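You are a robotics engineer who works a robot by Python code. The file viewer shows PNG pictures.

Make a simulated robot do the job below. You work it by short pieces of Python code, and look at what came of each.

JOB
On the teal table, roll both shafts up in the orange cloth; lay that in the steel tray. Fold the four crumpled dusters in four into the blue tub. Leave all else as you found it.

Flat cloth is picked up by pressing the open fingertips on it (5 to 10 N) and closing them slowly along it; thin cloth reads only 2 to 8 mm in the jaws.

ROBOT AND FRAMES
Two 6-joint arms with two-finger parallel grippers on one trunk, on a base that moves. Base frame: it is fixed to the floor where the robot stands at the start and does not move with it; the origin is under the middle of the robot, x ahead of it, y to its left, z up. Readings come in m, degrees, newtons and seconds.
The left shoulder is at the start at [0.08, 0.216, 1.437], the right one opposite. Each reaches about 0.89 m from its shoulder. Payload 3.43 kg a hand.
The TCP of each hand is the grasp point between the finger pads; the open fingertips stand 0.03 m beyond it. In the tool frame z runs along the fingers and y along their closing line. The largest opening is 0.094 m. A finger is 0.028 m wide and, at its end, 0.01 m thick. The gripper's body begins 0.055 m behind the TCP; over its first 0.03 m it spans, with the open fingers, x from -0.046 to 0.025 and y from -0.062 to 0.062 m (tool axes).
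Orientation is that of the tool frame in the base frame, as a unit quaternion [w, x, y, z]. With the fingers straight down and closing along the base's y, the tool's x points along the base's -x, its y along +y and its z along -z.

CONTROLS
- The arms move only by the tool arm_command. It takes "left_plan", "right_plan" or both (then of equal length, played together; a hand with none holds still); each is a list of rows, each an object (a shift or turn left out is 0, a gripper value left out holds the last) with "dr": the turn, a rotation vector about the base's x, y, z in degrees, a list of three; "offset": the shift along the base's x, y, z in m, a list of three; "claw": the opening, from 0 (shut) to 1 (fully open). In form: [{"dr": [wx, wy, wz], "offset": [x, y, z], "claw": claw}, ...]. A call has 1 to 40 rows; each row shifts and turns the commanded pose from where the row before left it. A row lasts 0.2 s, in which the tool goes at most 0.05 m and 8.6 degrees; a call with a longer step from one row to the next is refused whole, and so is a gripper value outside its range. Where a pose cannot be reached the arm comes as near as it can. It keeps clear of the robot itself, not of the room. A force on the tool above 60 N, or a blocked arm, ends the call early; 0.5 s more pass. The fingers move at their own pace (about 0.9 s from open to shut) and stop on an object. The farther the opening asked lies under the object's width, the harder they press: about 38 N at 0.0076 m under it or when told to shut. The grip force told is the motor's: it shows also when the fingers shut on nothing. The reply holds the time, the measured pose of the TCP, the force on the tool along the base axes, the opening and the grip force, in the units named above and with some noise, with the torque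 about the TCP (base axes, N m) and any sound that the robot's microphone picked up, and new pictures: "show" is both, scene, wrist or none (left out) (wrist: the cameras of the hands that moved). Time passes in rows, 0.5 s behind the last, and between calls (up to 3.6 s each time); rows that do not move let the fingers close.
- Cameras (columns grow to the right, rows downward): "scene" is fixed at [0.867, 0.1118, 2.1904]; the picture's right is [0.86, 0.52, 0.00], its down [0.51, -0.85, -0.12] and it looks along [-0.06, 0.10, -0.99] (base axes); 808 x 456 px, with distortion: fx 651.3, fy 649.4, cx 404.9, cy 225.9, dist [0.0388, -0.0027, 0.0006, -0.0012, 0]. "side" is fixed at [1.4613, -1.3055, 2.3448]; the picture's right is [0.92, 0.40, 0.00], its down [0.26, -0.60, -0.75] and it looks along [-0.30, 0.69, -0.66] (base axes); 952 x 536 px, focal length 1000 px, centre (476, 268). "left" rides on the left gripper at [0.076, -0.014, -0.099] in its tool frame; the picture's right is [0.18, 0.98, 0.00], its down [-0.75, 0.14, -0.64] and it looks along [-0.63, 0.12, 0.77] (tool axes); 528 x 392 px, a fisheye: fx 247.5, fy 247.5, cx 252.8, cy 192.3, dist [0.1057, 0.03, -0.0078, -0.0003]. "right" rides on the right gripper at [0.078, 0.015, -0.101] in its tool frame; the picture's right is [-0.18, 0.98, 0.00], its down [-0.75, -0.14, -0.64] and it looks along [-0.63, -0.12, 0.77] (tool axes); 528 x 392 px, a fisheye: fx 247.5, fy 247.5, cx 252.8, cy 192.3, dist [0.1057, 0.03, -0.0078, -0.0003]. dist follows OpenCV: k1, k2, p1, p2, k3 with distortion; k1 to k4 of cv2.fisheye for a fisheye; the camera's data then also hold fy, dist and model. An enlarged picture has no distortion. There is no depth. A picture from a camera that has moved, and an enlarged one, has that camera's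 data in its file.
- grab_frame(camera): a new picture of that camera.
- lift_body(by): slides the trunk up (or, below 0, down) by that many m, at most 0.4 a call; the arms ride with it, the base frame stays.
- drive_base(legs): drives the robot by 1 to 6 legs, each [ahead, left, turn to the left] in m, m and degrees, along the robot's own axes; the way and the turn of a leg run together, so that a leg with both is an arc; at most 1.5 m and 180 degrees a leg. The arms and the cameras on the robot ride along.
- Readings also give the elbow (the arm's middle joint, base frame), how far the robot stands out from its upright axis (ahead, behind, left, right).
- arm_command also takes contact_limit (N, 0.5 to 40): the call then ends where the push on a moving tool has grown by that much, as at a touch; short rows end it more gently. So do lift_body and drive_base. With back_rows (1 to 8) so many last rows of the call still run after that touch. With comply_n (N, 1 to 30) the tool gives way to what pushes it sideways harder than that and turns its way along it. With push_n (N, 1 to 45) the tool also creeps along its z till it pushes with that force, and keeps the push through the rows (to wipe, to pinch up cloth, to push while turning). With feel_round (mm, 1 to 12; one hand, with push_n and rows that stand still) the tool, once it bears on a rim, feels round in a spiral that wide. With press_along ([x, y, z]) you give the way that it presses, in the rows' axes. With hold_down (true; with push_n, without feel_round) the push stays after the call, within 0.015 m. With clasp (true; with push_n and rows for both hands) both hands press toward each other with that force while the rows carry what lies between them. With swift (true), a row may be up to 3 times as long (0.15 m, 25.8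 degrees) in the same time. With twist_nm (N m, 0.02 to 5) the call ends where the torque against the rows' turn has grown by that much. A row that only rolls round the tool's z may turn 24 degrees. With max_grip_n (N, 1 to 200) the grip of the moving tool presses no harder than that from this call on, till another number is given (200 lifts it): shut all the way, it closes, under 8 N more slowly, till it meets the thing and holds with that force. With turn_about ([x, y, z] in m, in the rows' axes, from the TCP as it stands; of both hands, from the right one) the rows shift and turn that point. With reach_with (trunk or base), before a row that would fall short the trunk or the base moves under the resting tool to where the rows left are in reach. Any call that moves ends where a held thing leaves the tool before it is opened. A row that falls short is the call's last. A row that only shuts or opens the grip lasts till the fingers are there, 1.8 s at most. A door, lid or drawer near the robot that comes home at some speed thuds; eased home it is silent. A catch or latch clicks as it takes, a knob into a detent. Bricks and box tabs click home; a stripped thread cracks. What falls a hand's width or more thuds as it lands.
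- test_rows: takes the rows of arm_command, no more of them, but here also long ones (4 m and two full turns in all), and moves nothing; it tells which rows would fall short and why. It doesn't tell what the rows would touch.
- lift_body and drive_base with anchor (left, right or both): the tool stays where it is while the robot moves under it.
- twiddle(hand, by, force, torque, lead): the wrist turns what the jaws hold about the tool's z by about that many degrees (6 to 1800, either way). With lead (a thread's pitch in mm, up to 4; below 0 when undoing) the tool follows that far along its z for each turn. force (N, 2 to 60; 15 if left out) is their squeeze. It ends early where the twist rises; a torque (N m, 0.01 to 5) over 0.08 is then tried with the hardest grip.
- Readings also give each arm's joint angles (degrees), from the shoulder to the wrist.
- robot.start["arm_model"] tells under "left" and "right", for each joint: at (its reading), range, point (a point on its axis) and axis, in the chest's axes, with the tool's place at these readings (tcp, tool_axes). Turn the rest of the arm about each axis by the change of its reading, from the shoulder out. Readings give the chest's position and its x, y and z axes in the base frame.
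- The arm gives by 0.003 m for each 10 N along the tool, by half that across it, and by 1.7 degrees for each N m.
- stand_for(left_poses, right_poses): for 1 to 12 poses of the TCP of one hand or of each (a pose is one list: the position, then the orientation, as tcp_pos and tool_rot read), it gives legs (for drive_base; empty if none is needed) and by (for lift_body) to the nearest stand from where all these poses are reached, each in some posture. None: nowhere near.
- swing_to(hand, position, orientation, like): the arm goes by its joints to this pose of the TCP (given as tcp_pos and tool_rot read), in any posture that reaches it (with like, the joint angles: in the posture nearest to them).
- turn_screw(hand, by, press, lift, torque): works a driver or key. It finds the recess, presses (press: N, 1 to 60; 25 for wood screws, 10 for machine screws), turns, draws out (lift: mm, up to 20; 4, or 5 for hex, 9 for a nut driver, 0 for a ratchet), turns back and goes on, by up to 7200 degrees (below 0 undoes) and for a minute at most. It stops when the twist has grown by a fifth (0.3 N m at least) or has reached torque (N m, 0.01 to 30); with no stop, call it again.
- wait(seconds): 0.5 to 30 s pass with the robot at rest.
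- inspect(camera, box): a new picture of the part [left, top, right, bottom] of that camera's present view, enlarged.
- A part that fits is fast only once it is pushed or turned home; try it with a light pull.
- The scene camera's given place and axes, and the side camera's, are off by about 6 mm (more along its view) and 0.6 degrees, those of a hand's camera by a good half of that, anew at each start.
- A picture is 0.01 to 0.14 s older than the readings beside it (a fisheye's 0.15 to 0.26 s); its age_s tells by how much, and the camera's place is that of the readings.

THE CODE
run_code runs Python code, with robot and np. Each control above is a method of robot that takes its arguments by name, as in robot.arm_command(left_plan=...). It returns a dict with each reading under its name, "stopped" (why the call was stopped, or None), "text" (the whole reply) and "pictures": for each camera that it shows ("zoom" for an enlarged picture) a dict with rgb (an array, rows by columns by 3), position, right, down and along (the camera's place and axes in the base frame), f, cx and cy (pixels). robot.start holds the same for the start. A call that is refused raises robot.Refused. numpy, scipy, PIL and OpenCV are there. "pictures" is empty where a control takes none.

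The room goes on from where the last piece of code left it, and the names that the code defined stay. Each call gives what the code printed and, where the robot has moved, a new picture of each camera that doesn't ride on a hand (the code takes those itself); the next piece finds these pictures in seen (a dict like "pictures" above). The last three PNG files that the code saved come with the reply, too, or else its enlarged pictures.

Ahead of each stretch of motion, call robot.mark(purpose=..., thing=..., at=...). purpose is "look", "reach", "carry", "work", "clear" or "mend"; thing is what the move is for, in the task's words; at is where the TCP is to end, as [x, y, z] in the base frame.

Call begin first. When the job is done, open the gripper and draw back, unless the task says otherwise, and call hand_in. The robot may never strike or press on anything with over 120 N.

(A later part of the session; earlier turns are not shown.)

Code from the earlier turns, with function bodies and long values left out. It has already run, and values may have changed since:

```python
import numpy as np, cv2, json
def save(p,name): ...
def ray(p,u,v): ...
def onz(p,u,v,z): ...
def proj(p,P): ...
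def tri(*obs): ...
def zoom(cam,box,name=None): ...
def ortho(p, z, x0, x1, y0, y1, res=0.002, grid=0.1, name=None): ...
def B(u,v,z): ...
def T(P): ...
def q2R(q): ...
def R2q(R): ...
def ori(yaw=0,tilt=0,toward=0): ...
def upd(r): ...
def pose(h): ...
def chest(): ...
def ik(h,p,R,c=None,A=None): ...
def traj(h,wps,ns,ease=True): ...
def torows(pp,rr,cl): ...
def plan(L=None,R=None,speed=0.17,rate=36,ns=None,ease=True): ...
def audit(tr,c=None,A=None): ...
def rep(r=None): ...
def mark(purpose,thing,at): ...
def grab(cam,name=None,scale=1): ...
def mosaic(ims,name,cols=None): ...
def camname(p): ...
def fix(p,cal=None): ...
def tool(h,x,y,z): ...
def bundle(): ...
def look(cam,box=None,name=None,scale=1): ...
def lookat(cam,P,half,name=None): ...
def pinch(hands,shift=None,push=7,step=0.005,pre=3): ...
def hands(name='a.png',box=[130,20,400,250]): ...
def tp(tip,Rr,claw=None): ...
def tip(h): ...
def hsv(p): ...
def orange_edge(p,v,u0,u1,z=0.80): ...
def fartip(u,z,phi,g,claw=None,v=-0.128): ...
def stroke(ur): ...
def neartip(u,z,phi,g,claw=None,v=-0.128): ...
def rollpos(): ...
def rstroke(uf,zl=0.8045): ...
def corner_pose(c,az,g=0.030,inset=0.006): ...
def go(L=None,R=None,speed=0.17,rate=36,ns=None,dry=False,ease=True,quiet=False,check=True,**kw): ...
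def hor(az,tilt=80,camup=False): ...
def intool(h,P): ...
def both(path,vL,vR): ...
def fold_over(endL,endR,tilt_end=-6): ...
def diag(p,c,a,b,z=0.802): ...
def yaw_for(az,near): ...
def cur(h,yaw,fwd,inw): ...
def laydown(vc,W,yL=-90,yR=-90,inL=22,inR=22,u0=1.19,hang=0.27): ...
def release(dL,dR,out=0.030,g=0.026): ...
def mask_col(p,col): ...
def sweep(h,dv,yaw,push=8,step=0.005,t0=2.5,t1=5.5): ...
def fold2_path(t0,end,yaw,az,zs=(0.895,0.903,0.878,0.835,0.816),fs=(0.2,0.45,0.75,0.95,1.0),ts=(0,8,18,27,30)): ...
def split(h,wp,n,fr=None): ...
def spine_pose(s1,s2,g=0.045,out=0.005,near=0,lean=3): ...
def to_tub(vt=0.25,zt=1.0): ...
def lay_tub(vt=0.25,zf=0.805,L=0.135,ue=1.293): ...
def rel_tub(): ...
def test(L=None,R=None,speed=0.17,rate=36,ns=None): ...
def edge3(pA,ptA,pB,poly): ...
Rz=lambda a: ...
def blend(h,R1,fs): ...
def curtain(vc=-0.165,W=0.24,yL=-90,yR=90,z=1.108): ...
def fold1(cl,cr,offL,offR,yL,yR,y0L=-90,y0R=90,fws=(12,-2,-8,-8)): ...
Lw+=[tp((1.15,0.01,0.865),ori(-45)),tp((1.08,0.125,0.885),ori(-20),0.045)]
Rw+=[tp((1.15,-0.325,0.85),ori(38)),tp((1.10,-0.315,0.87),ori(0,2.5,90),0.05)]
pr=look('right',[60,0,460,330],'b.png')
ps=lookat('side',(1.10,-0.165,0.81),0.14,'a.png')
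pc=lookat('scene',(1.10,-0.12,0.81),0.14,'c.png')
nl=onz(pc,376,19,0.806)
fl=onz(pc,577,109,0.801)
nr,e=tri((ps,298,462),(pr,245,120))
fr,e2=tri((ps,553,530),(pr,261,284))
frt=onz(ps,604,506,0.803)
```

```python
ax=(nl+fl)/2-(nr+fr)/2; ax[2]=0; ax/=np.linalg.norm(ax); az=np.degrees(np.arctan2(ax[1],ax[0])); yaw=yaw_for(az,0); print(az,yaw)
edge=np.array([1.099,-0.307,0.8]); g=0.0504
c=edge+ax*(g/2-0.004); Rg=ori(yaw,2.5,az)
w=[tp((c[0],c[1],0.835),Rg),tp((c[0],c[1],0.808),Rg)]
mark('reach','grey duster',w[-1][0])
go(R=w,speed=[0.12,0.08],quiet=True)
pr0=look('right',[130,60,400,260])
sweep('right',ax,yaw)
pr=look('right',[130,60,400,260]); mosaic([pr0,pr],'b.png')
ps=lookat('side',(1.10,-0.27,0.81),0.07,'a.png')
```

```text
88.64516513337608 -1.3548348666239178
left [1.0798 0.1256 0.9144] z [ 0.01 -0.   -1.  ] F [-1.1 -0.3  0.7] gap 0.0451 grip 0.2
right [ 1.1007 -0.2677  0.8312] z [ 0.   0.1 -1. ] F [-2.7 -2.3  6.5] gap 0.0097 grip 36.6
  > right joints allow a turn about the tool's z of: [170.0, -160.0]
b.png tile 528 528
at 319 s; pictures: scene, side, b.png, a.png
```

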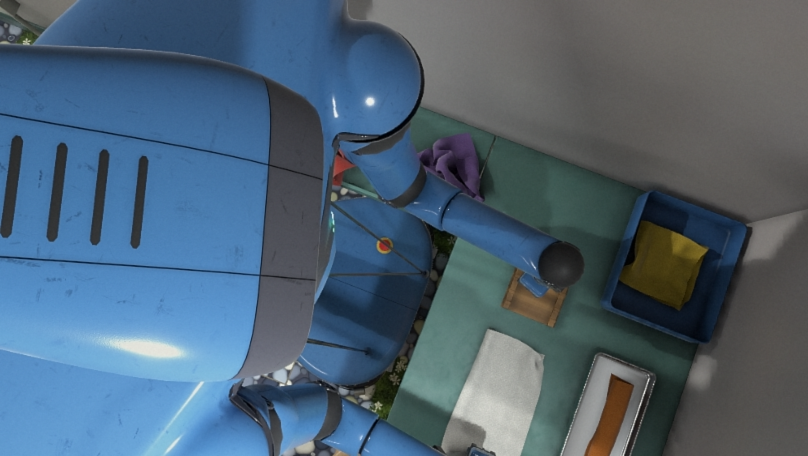

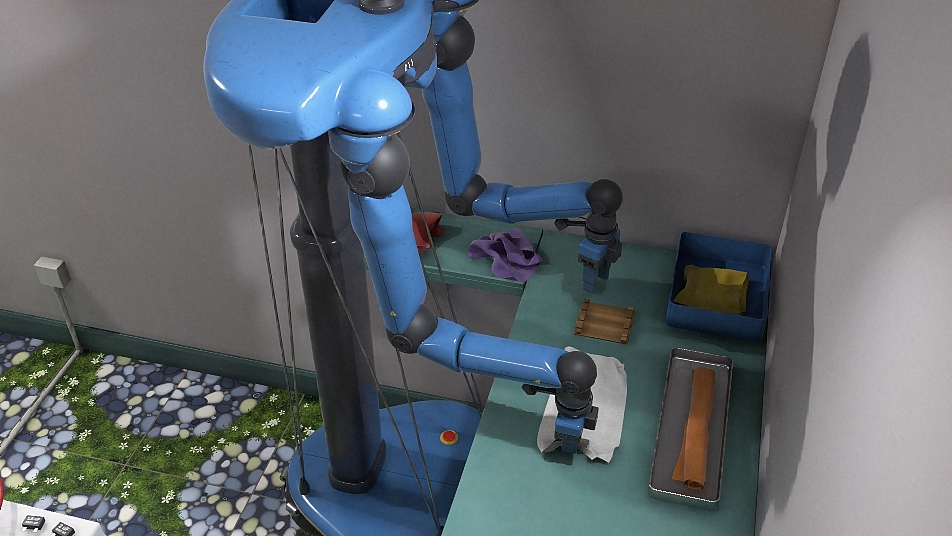

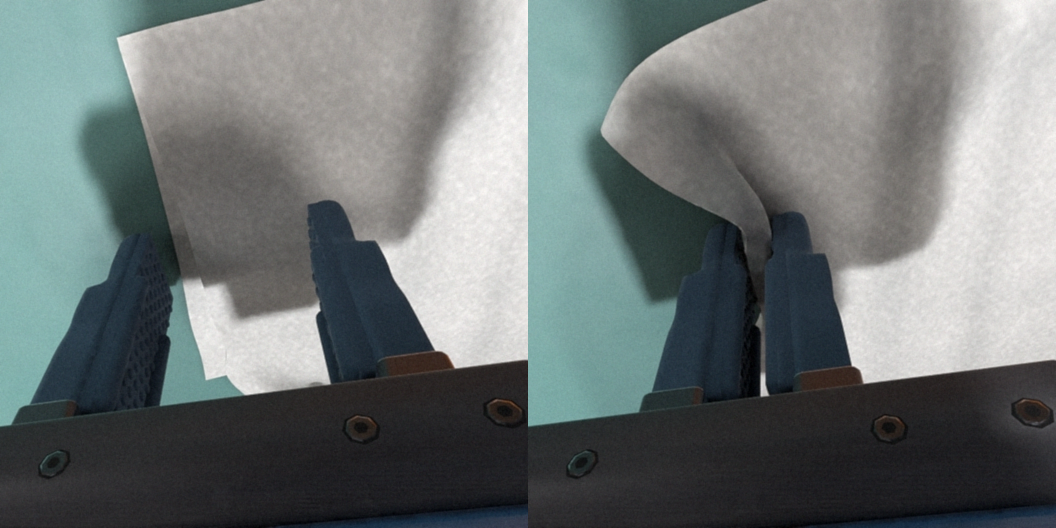

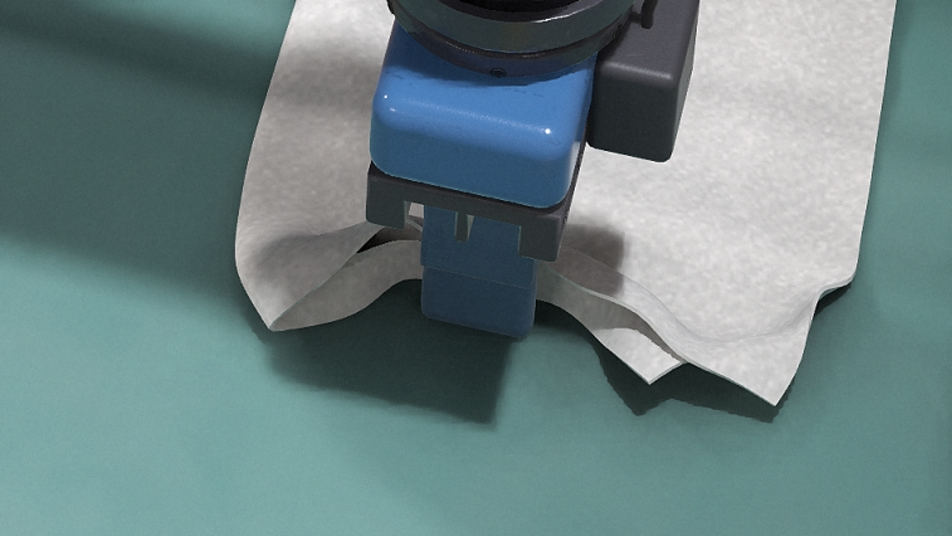

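```python
end=np.array([1.1045,-0.052,0.804])
def fold2(end,yaw,az):
    return fold2_path(tip('right'),end,yaw,az,zs=(0.855,0.893,0.902,0.877,0.835,0.816),fs=(0.06,0.25,0.48,0.76,0.95,1.0),ts=(-3,0,3,10,16,20))
w=fold2(end,yaw,az); test(None,w,0.14)
mark('work','grey duster',w[-1][0])
go(R=w,speed=0.14)
ps=lookat('side',(1.1,-0.09,0.82),0.10,'a.png')
pr=look('right',[130,20,400,260],'b.png')
```

```text
[2 3 2 3 3 1] 14 every row is in reach
right jmin [ -36.    2.   75.  -16. -115.   -4.] jmax [  6.  17. 109.   6. -97.  36.] jend [ -36.   17.   75.  -16. -104.   36.] elbow vmax -0.161 zmin 1.036 wrist vmax 0.028 cam vmax 0.009 zmin 0.933
left [1.0801 0.1258 0.9143] z [ 0. -0. -1.] F [-0.7 -0.8  0.3] gap 0.0451 grip 0.1
right [ 1.1039 -0.0402  0.8424] z [-0.01 -0.34 -0.94] F [0.3 0.8 2.4] gap 0.009 grip 34.9
  > right joints allow a turn about the tool's z of: [130.0, -200.0]
at 322 s; pictures: scene, side, a.png, b.png
```

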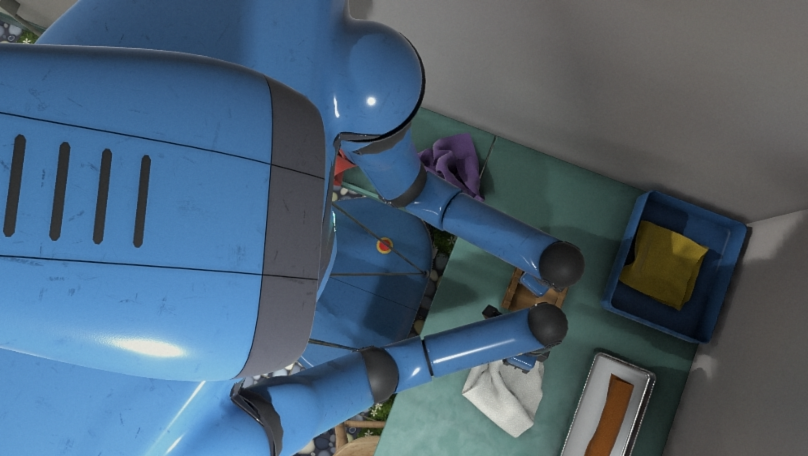

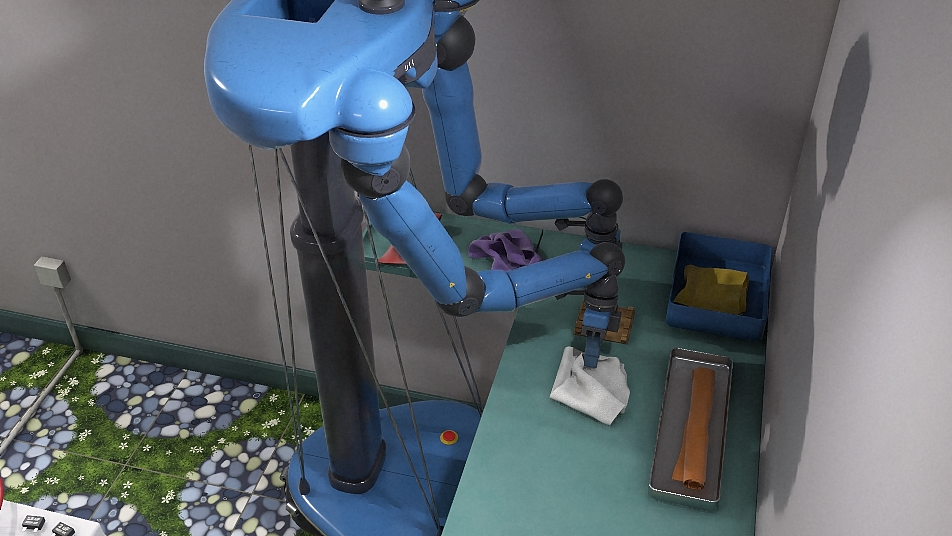

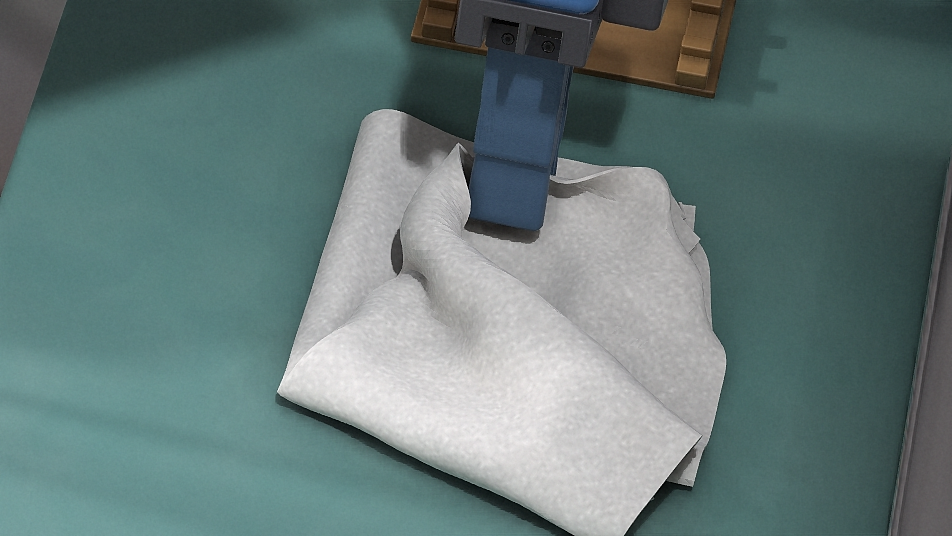

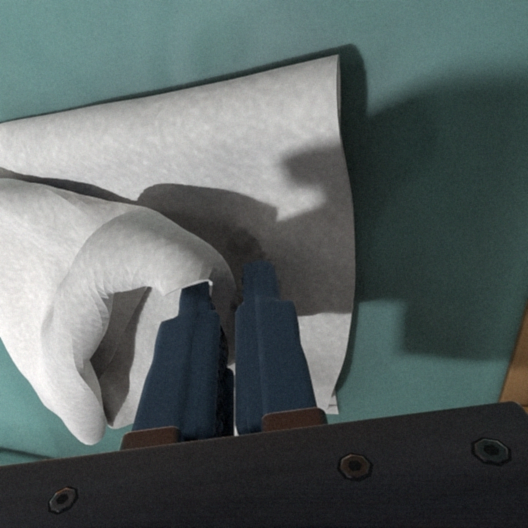

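```python
ps=lookat('side',(1.11,-0.11,0.82),0.085,'a.png')
pc=lookat('scene',(1.11,-0.11,0.82),0.11,'c.png')
pl,pr=hands('b.png',[0,0,528,392])
```

```text
b.png tile 528 528
at 322 s; pictures: a.png, c.png, b.png
```

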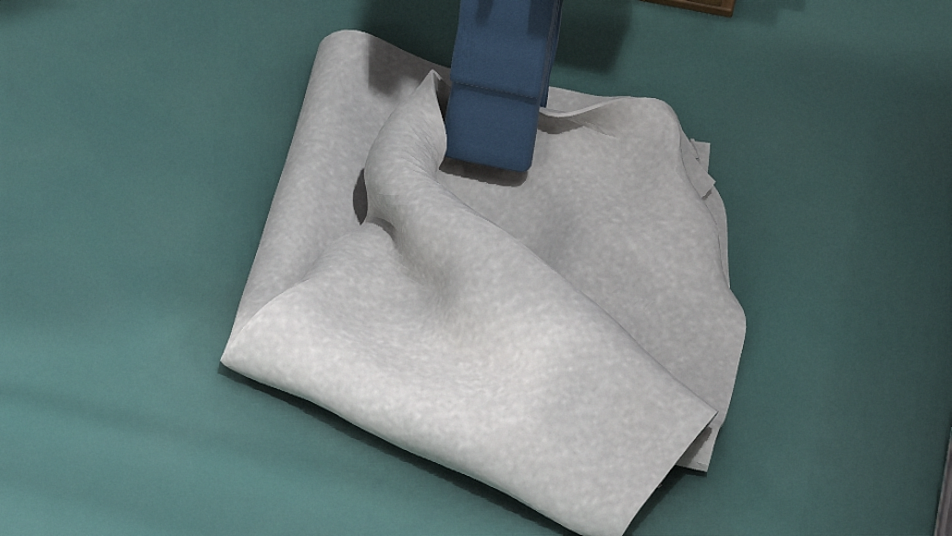

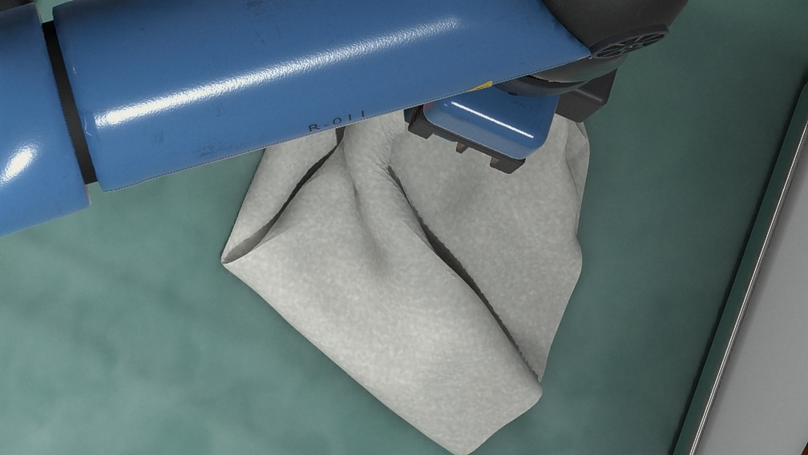

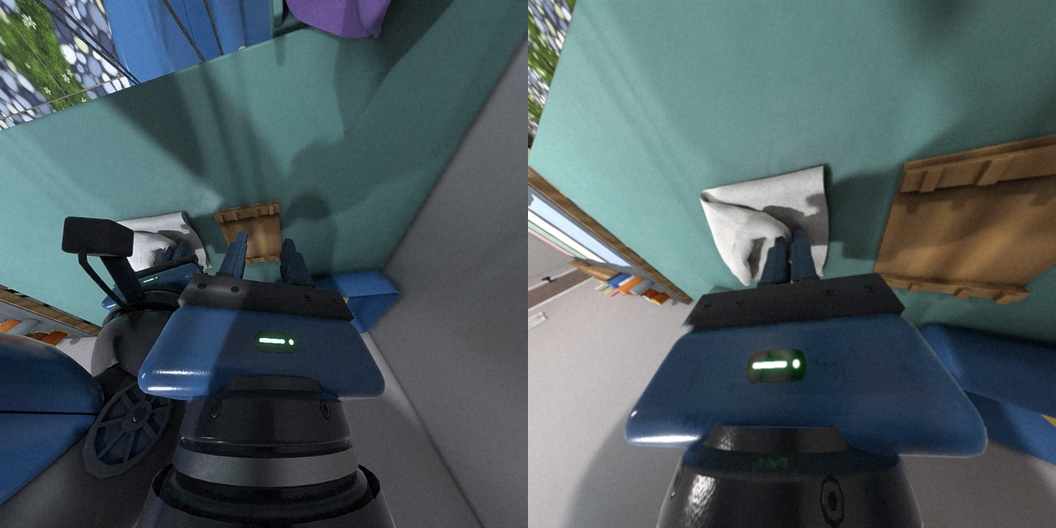

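```python
pr=look('right',[180,120,340,280],'b.png')
pz=lookat('side',(1.105,-0.06,0.825),0.035,'a.png')
pl=look('left',[110,190,230,290],'c.png')
for q in [(707,470),(715,415),(620,535),(222,360),(745,330),(710,145),(330,35)]: print(q,onz(ps,*q,0.806))
```

```text
(707, 470) [ 1.1906 -0.1618  0.806 ]
(715, 415) [ 1.1898 -0.139   0.806 ]
(620, 535) [ 1.1688 -0.1941  0.806 ]
(222, 360) [ 1.0377 -0.1553  0.806 ]
(745, 330) [ 1.1939 -0.1017  0.806 ]
(710, 145) [ 1.1719 -0.0252  0.806 ]
(330, 35) [ 1.0439 -0.0072  0.806 ]
at 322 s; pictures: b.png, a.png, c.png
```

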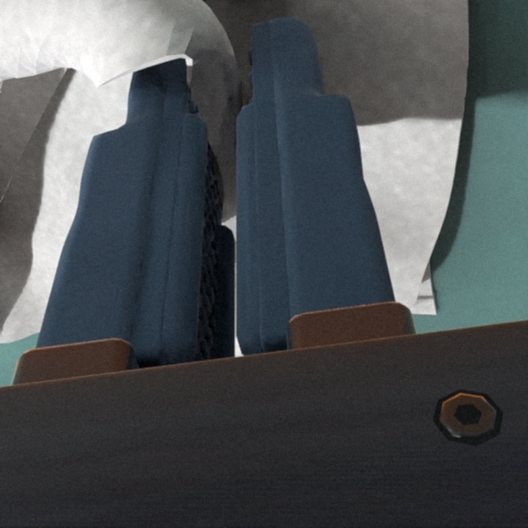

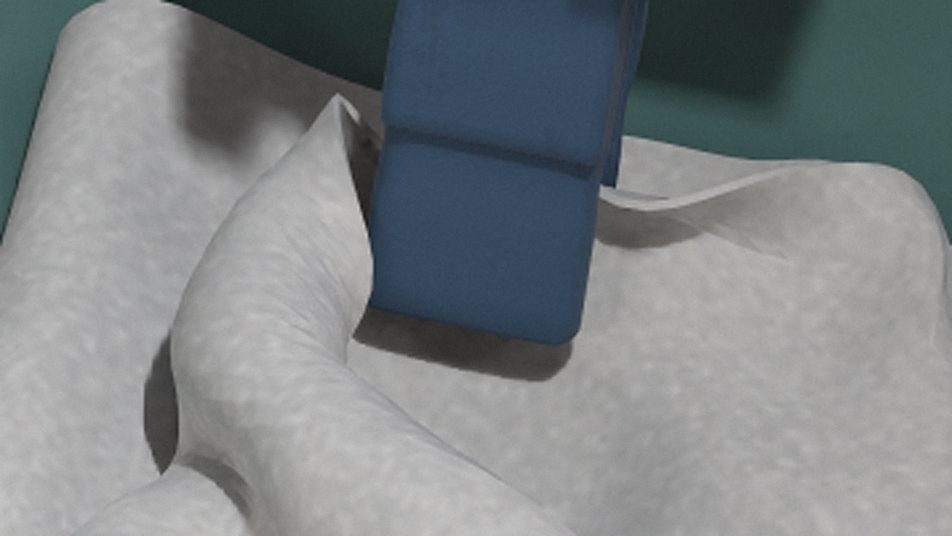

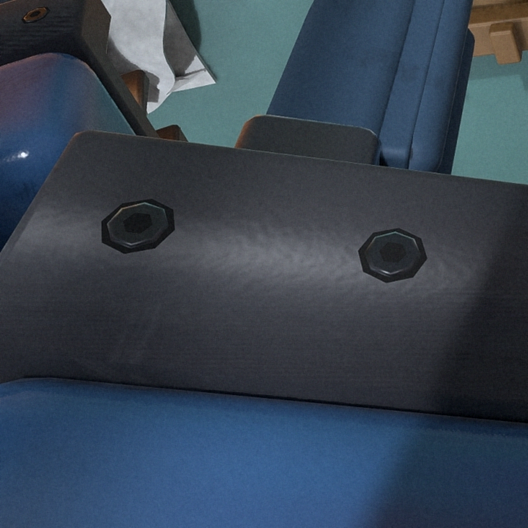

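```python
t0=tip('right')
w=[tp(t0+ax*0.001,ori(yaw,10,az+180),0.03),tp(np.array([*(t0+ax*0.003)[:2],0.814]),ori(yaw,3,az),None)]
mark('mend','grey duster',w[-1][0])
go(R=w,ns=[3,2])
ps=lookat('side',(1.11,-0.11,0.82),0.095,'a.png')
pr=look('right',[130,20,400,260],'b.png')
pc=lookat('scene',(1.11,-0.11,0.82),0.11,'c.png')
```

```text
left [1.0799 0.1252 0.9145] z [ 0. -0. -1.] F [-0.4 -1.  -0.4] gap 0.0451 grip 0.0
right [ 1.1038 -0.0503  0.8443] z [-0.    0.06 -1.  ] F [-1.4  2.4 -0.5] gap 0.0299 grip 0.0
  > right joints allow a turn about the tool's z of: [140.0, -200.0]
at 323 s; pictures: scene, side, a.png, b.png, c.png
```

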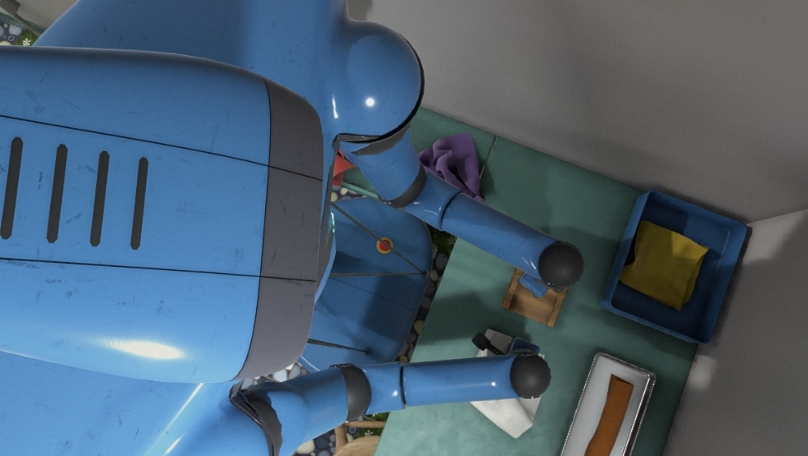

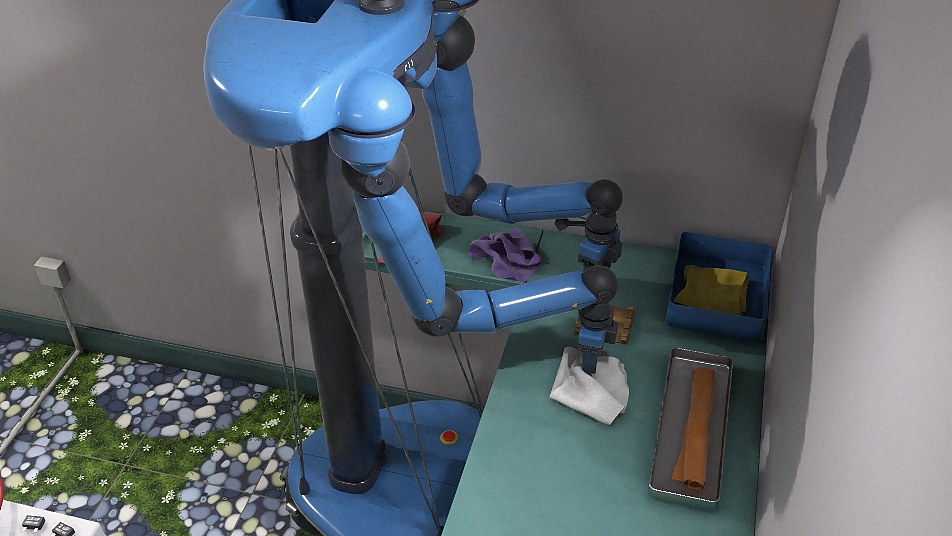

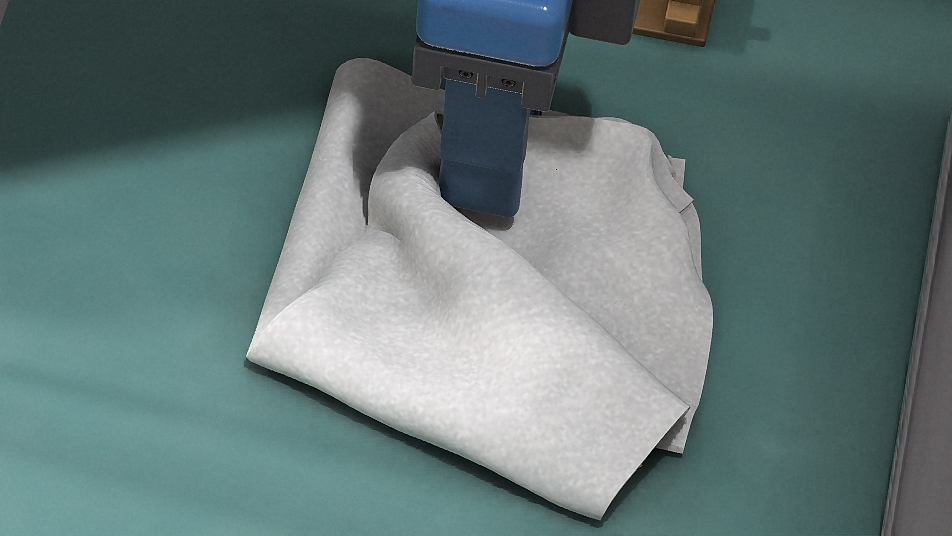

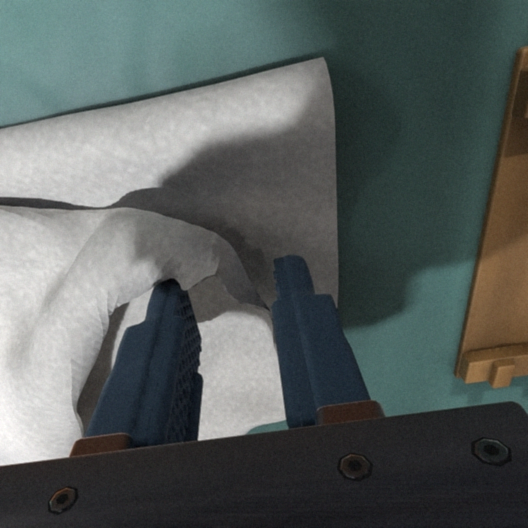

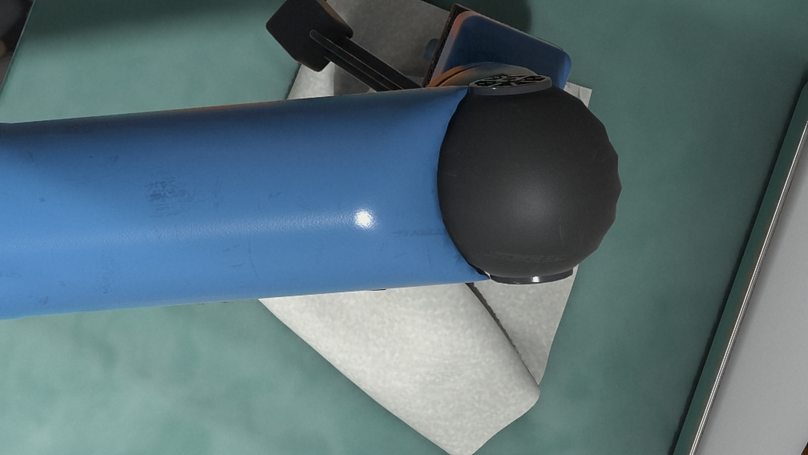

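```python
pz=lookat('side',(1.175,-0.15,0.815),0.04,'a.png')
pq=lookat('scene',(1.175,-0.15,0.815),0.05,'c.png')
print(tri((ps,689,407),(pc,541,397)))
print(tri((ps,601,519),(pc,462,455)))
print(tri((ps,434,113),(pr,218,258)))
```

```text
(array([ 1.1914, -0.1566,  0.8237]), np.float64(0.0009735802748553354))
(array([ 1.17  , -0.1965,  0.8045]), np.float64(0.001995916393278548))
(array([ 1.081 , -0.0493,  0.8306]), np.float64(0.0016749961960328826))
at 323 s; pictures: a.png, c.png
```

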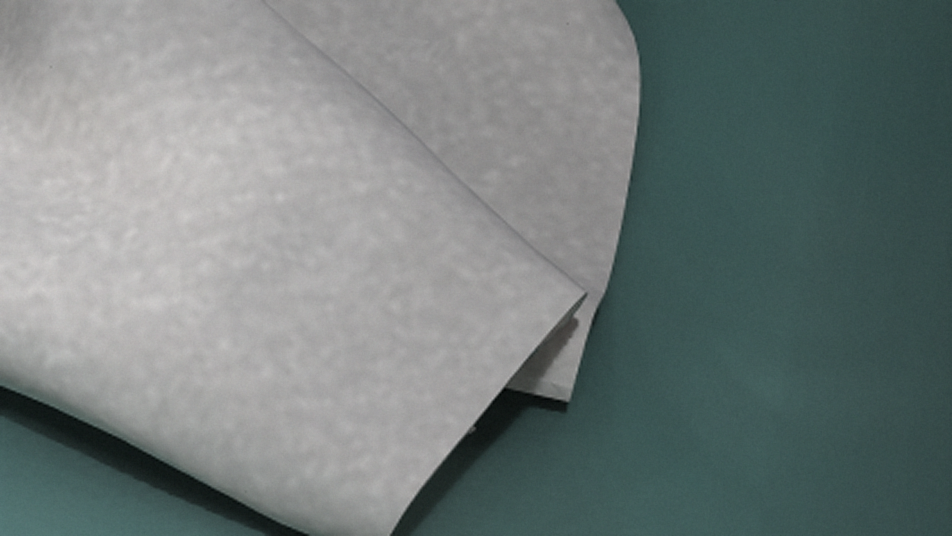

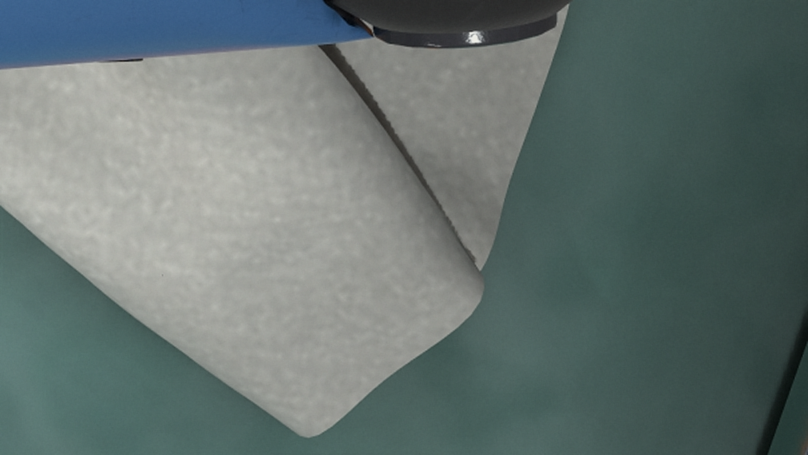

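```python
Rr=ori(yaw,3,az)
w=[tp((1.090,-0.040,0.8135),Rr),tp((1.072,-0.020,0.8135),Rr),tp((1.054,0.002,0.817),Rr),tp((1.052,0.004,0.86),Rr)]
Lw=split('left',(np.array([1.08,0.175,0.915]),ori(-15),None),4,[0.6,1,1,1])
mark('mend','grey duster',w[-1][0])
go(L=Lw,R=w,speed=0.08)
ps=lookat('side',(1.11,-0.11,0.82),0.095,'a.png')
pr=look('right',[60,20,400,300],'b.png')
pc=lookat('scene',(1.11,-0.11,0.82),0.11,'c.png')
```

```text
left [1.0798 0.1756 0.9149] z [-0. -0. -1.] F [-1.1 -1.6  1. ] gap 0.0451 grip 0.1
right [1.0514 0.0031 0.8894] z [ 0.    0.05 -1.  ] F [-0.8  1.   0.4] gap 0.0299 grip 0.1
  > left joints allow a turn about the tool's z of: [150.0, -180.0]
  > right joints allow a turn about the tool's z of: [130.0, -210.0]
at 325 s; pictures: scene, side, a.png, b.png, c.png
```

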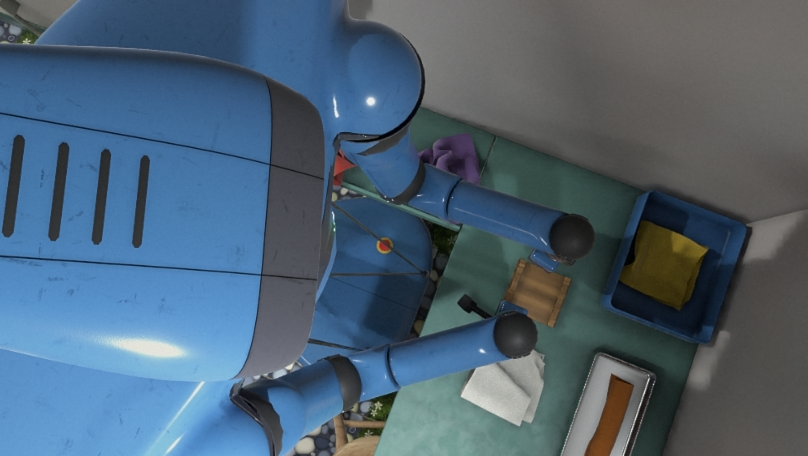

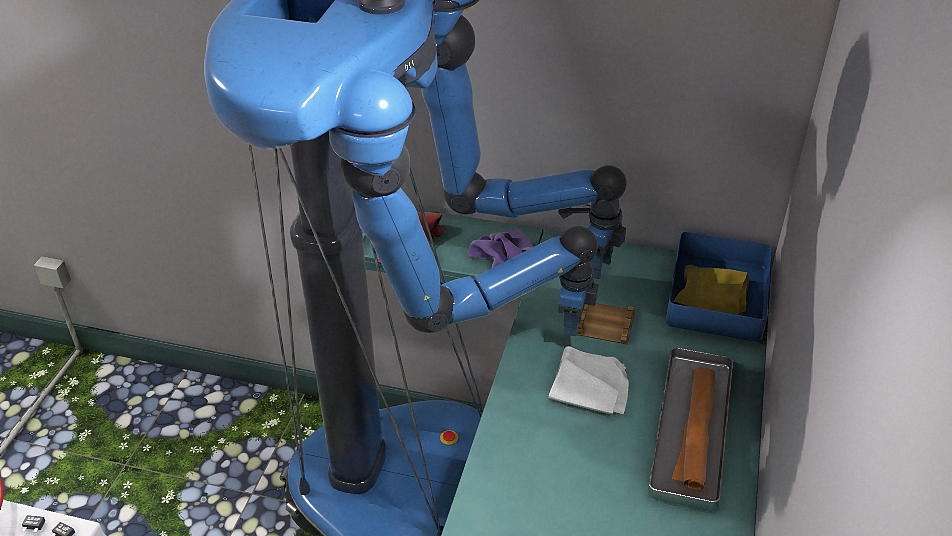

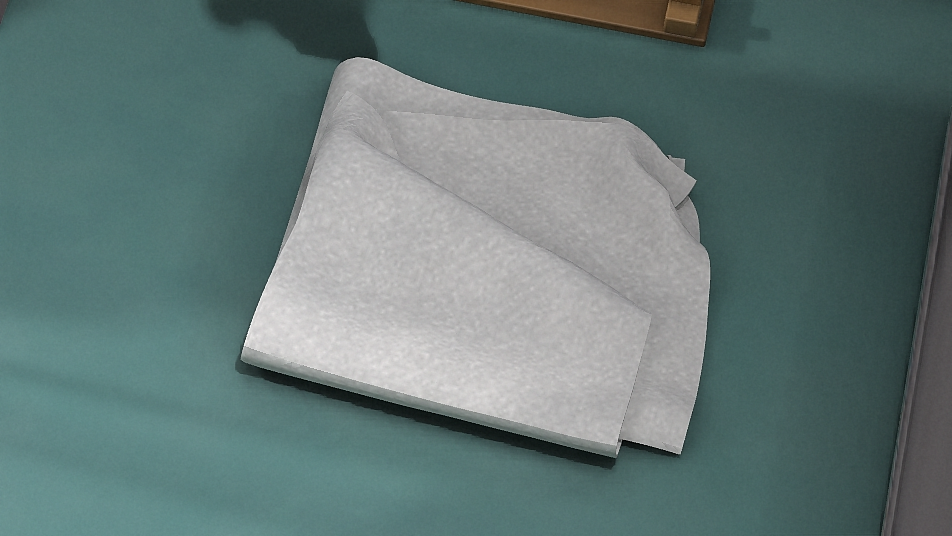

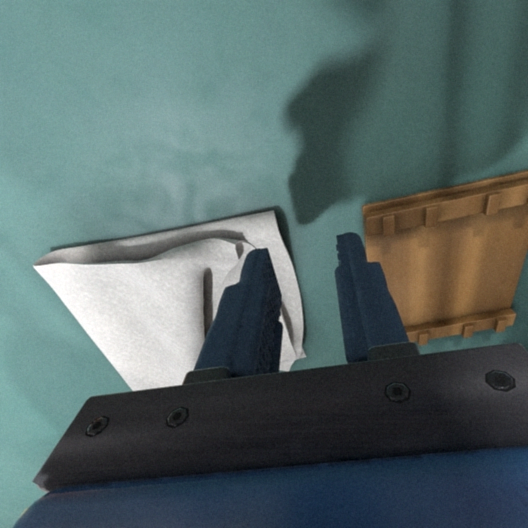

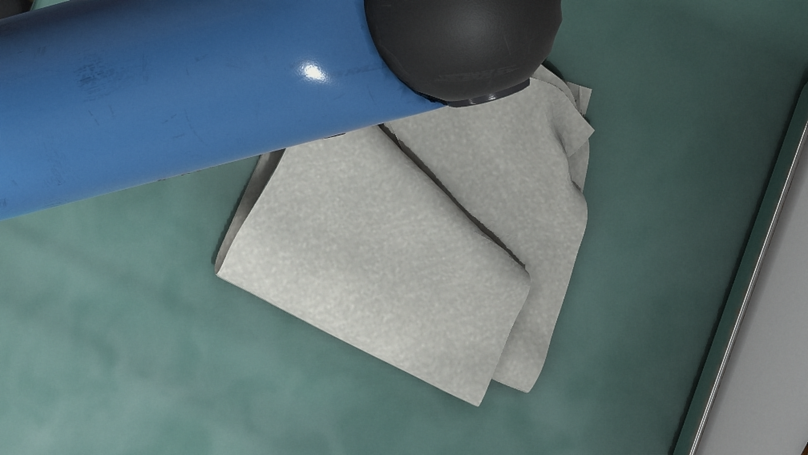

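```python
s1,e1=tri((ps,242,356),(pc,216,275)); s2,e2=tri((ps,617,455),(pc,479,406)); print(s1,e1,s2,e2)
s2x=s2+(s2-s1)/np.linalg.norm(s2-s1)*0.014
c,dv,az,yaw,Rg=spine_pose(s1,s2x); print(c,dv,az,yaw)
Lw=[(np.array([1.085,0.11,0.925]),ori(-12),0.045),(np.array([1.10,-0.06,0.92]),ori(-8),None),tp((c[0],c[1],0.85),Rg),tp((c[0],c[1],0.812),Rg)]
Rw=[(np.array([1.08,-0.13,0.93]),ori(-3),None),(np.array([1.10,-0.31,0.96]),ori(8,12,20),None),tp((1.11,-0.37,0.955),hor(20,35)),tp((1.11,-0.37,0.955),hor(20,35))]
test(Lw,Rw,0.2)
mark('reach','grey duster',Lw[-1][0])
go(L=Lw,R=Rw,speed=[0.2,0.2,0.2,0.1])
pl=look('left',[130,60,400,260],'b.png')
```

```text
[ 1.0365 -0.1614  0.8109] 0.00028548919471427323 [ 1.1699 -0.1721  0.8098] 0.0006175293890390782
[ 1.1116 -0.1499  0.8103] [0.0798 0.9968 0.    ] 85.42218257056035 -4.577817429439648
[4 5 4 1] 14 every row is in reach
left jmin [ -43.    0.   62.   -2. -114.  -13.] jmax [ -2.  27. 112.   0. -91.  38.] jend [-43.  27.  62.  -2. -91.  38.] elbow vmax 0.184 zmin 1.035 wrist vmax 0.176 cam vmax 0.182 zmin 0.940
right jmin [ -37.   -6.   99.    0. -114.  -46.] jmax [ 34.   7. 123.  28. -95.  39.] jend [ 34.  -6. 123.  28. -95. -46.] elbow vmax -0.197 zmin 1.033 wrist vmax -0.006 cam vmax 0.015 zmin 0.991
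left [ 1.1119 -0.1522  0.8418] z [ 0.01  0.06 -1.  ] F [ 0.7 -0.7  2.1] gap 0.0451 grip 0.0
right [ 1.0944 -0.376   0.98  ] z [ 0.54  0.2  -0.82] F [-2.3  1.2  2.5] gap 0.0299 grip 0.0
  > left joints allow a turn about the tool's z of: [210.0, -130.0]
  > right joints allow a turn about the tool's z of: [210.0, -120.0]
at 329 s; pictures: scene, side, b.png
```

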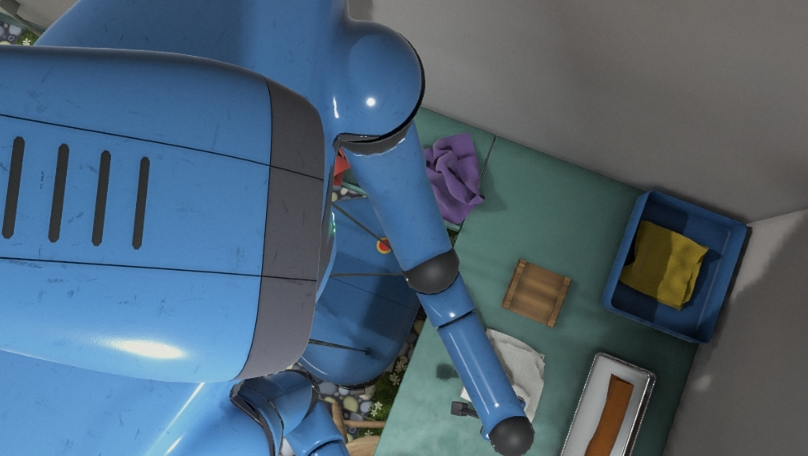

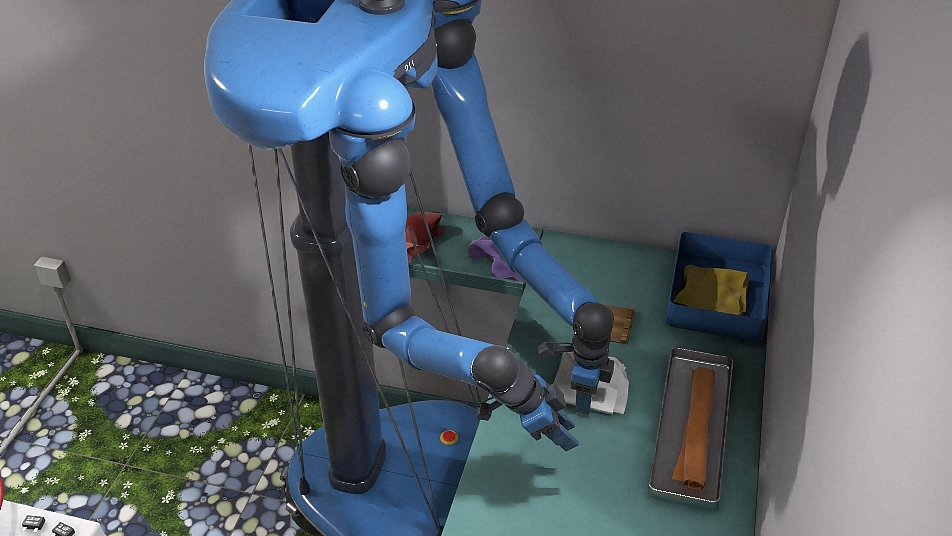

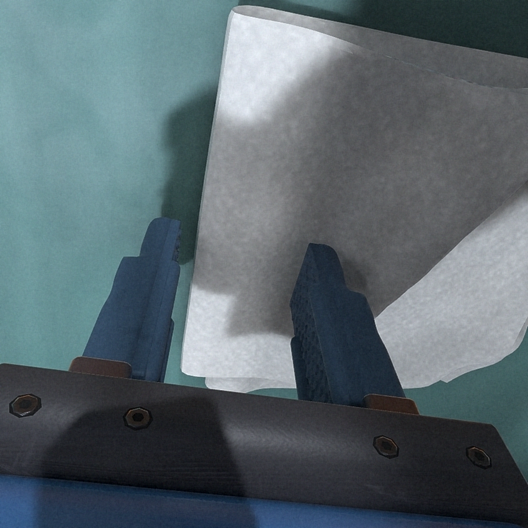

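```python
c2=c+np.array([-0.0095,0.0008,0])
go(L=[tp((c2[0],c2[1],0.811),Rg)],ns=[1],quiet=True)
sweep('left',dv,yaw,push=8,t0=3,t1=5)
pl=look('left',[130,60,400,260],'b.png')
ps=lookat('side',(1.11,-0.11,0.82),0.095,'a.png')
```

```text
left [ 1.1036 -0.1323  0.833 ] z [ 0.01  0.08 -1.  ] F [ 0.5 -2.6  7.6] gap 0.0101 grip 36.6
right [ 1.0937 -0.376   0.9802] z [ 0.54  0.2  -0.82] F [-1.8  0.3  2.5] gap 0.0299 grip 0.0
  > left joints allow a turn about the tool's z of: [210.0, -130.0]
at 333 s; pictures: scene, side, b.png, a.png
```

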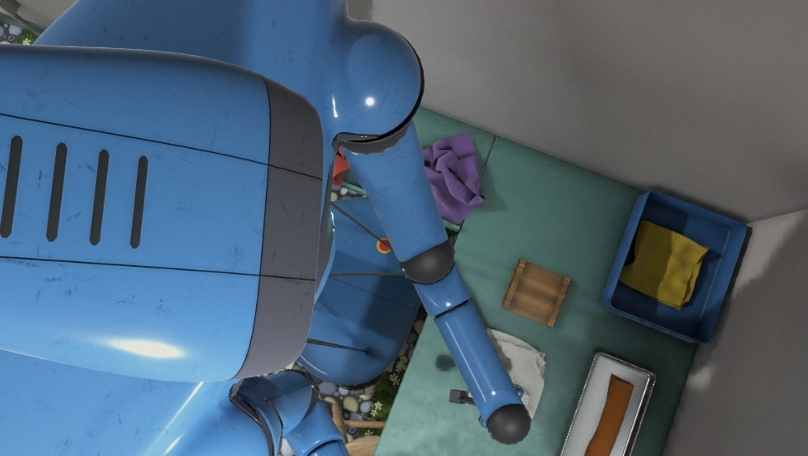

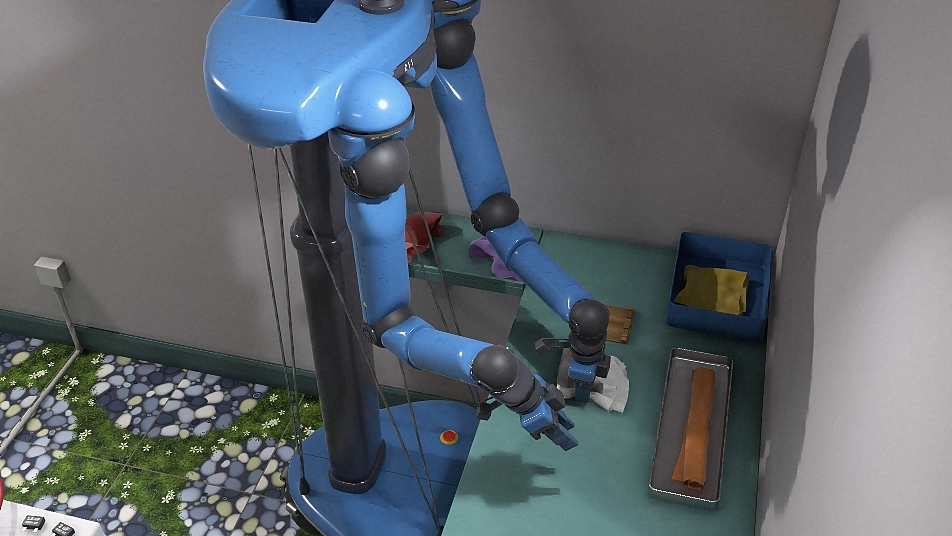

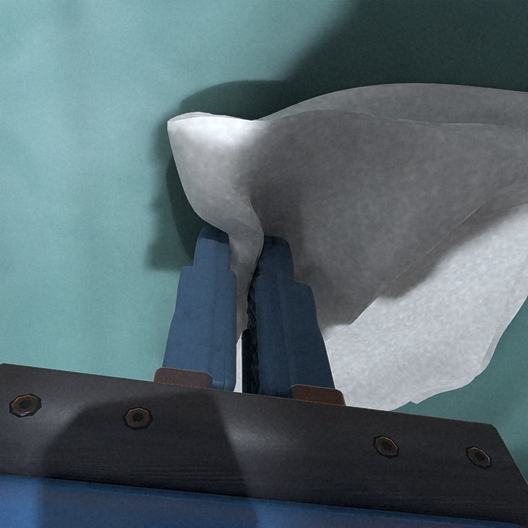

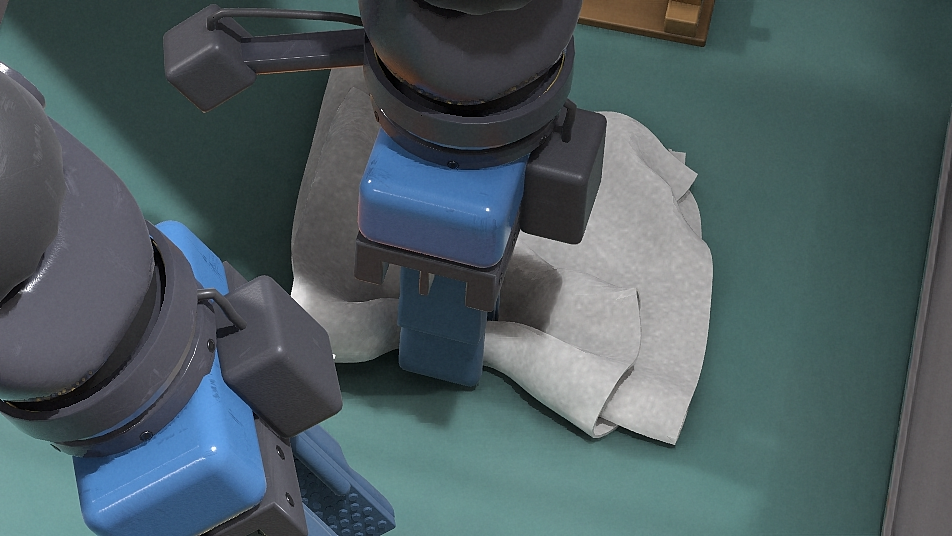

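```python
w=to_tub(); w[1]=tp(tip('left')+np.array([0.03,0.085,0.165]),ori(-18,15,25))
mark('carry','grey duster',w[-1][0])
go(L=w[:2],speed=[0.12,0.14])
pl=look('left',[60,0,460,330],'b.png')
ps=lookat('side',(1.13,-0.05,0.9),0.1,'a.png')
pr=look('right',[100,120,460,392],'c.png')
```

```text
left [ 1.1259 -0.0469  0.9937] z [ 0.23  0.12 -0.97] F [-0.1  0.  -0.1] gap 0.0095 grip 33.7
right [ 1.0941 -0.3759  0.9801] z [ 0.54  0.2  -0.82] F [-1.3  0.2  2.9] gap 0.0299 grip 0.1
  > left joints allow a turn about the tool's z of: [180.0, -160.0]
at 336 s; pictures: scene, side, b.png, a.png, c.png
```

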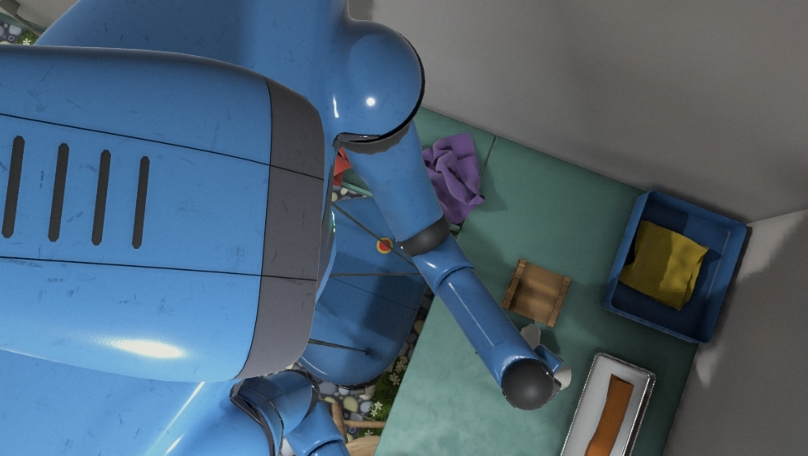

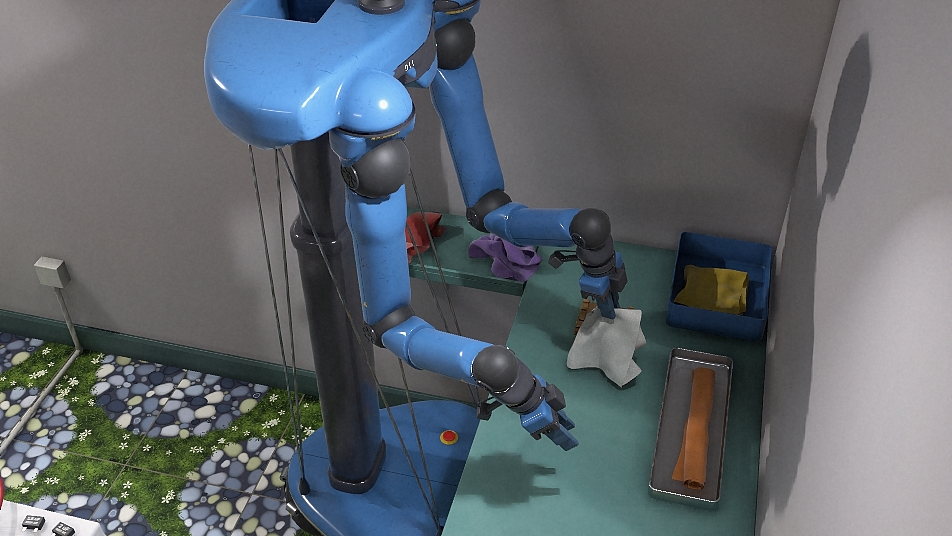

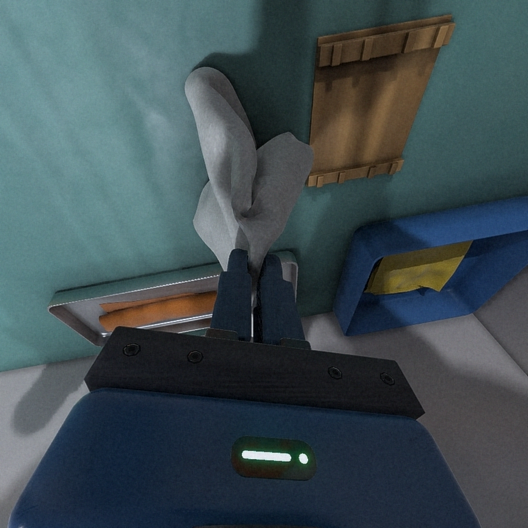

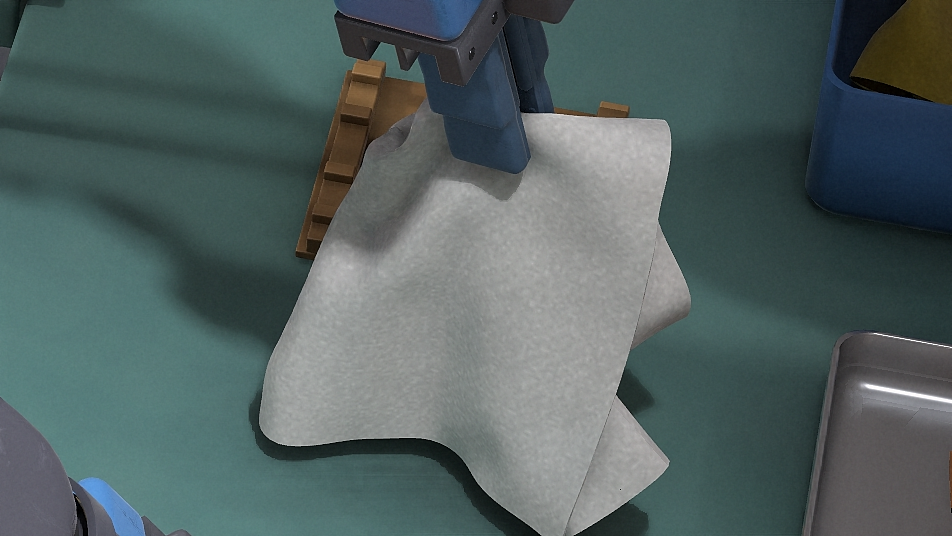

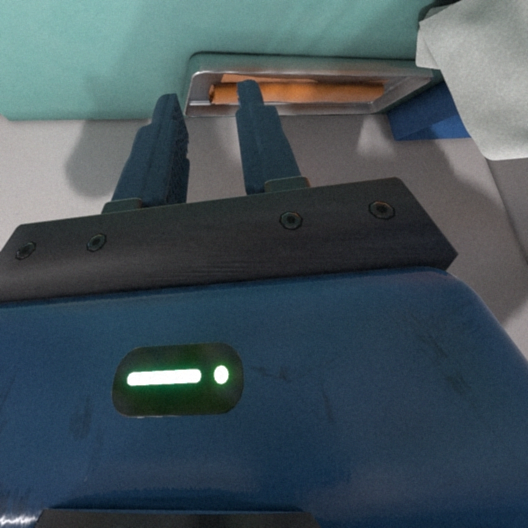

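```python
pl=look('left',[170,20,350,200],'b.png')
ps=lookat('side',(1.14,-0.05,0.88),0.115,'a.png')
pc=lookat('scene',(1.14,-0.04,0.9),0.08,'c.png')
```

```text
at 336 s; pictures: b.png, a.png, c.png
```

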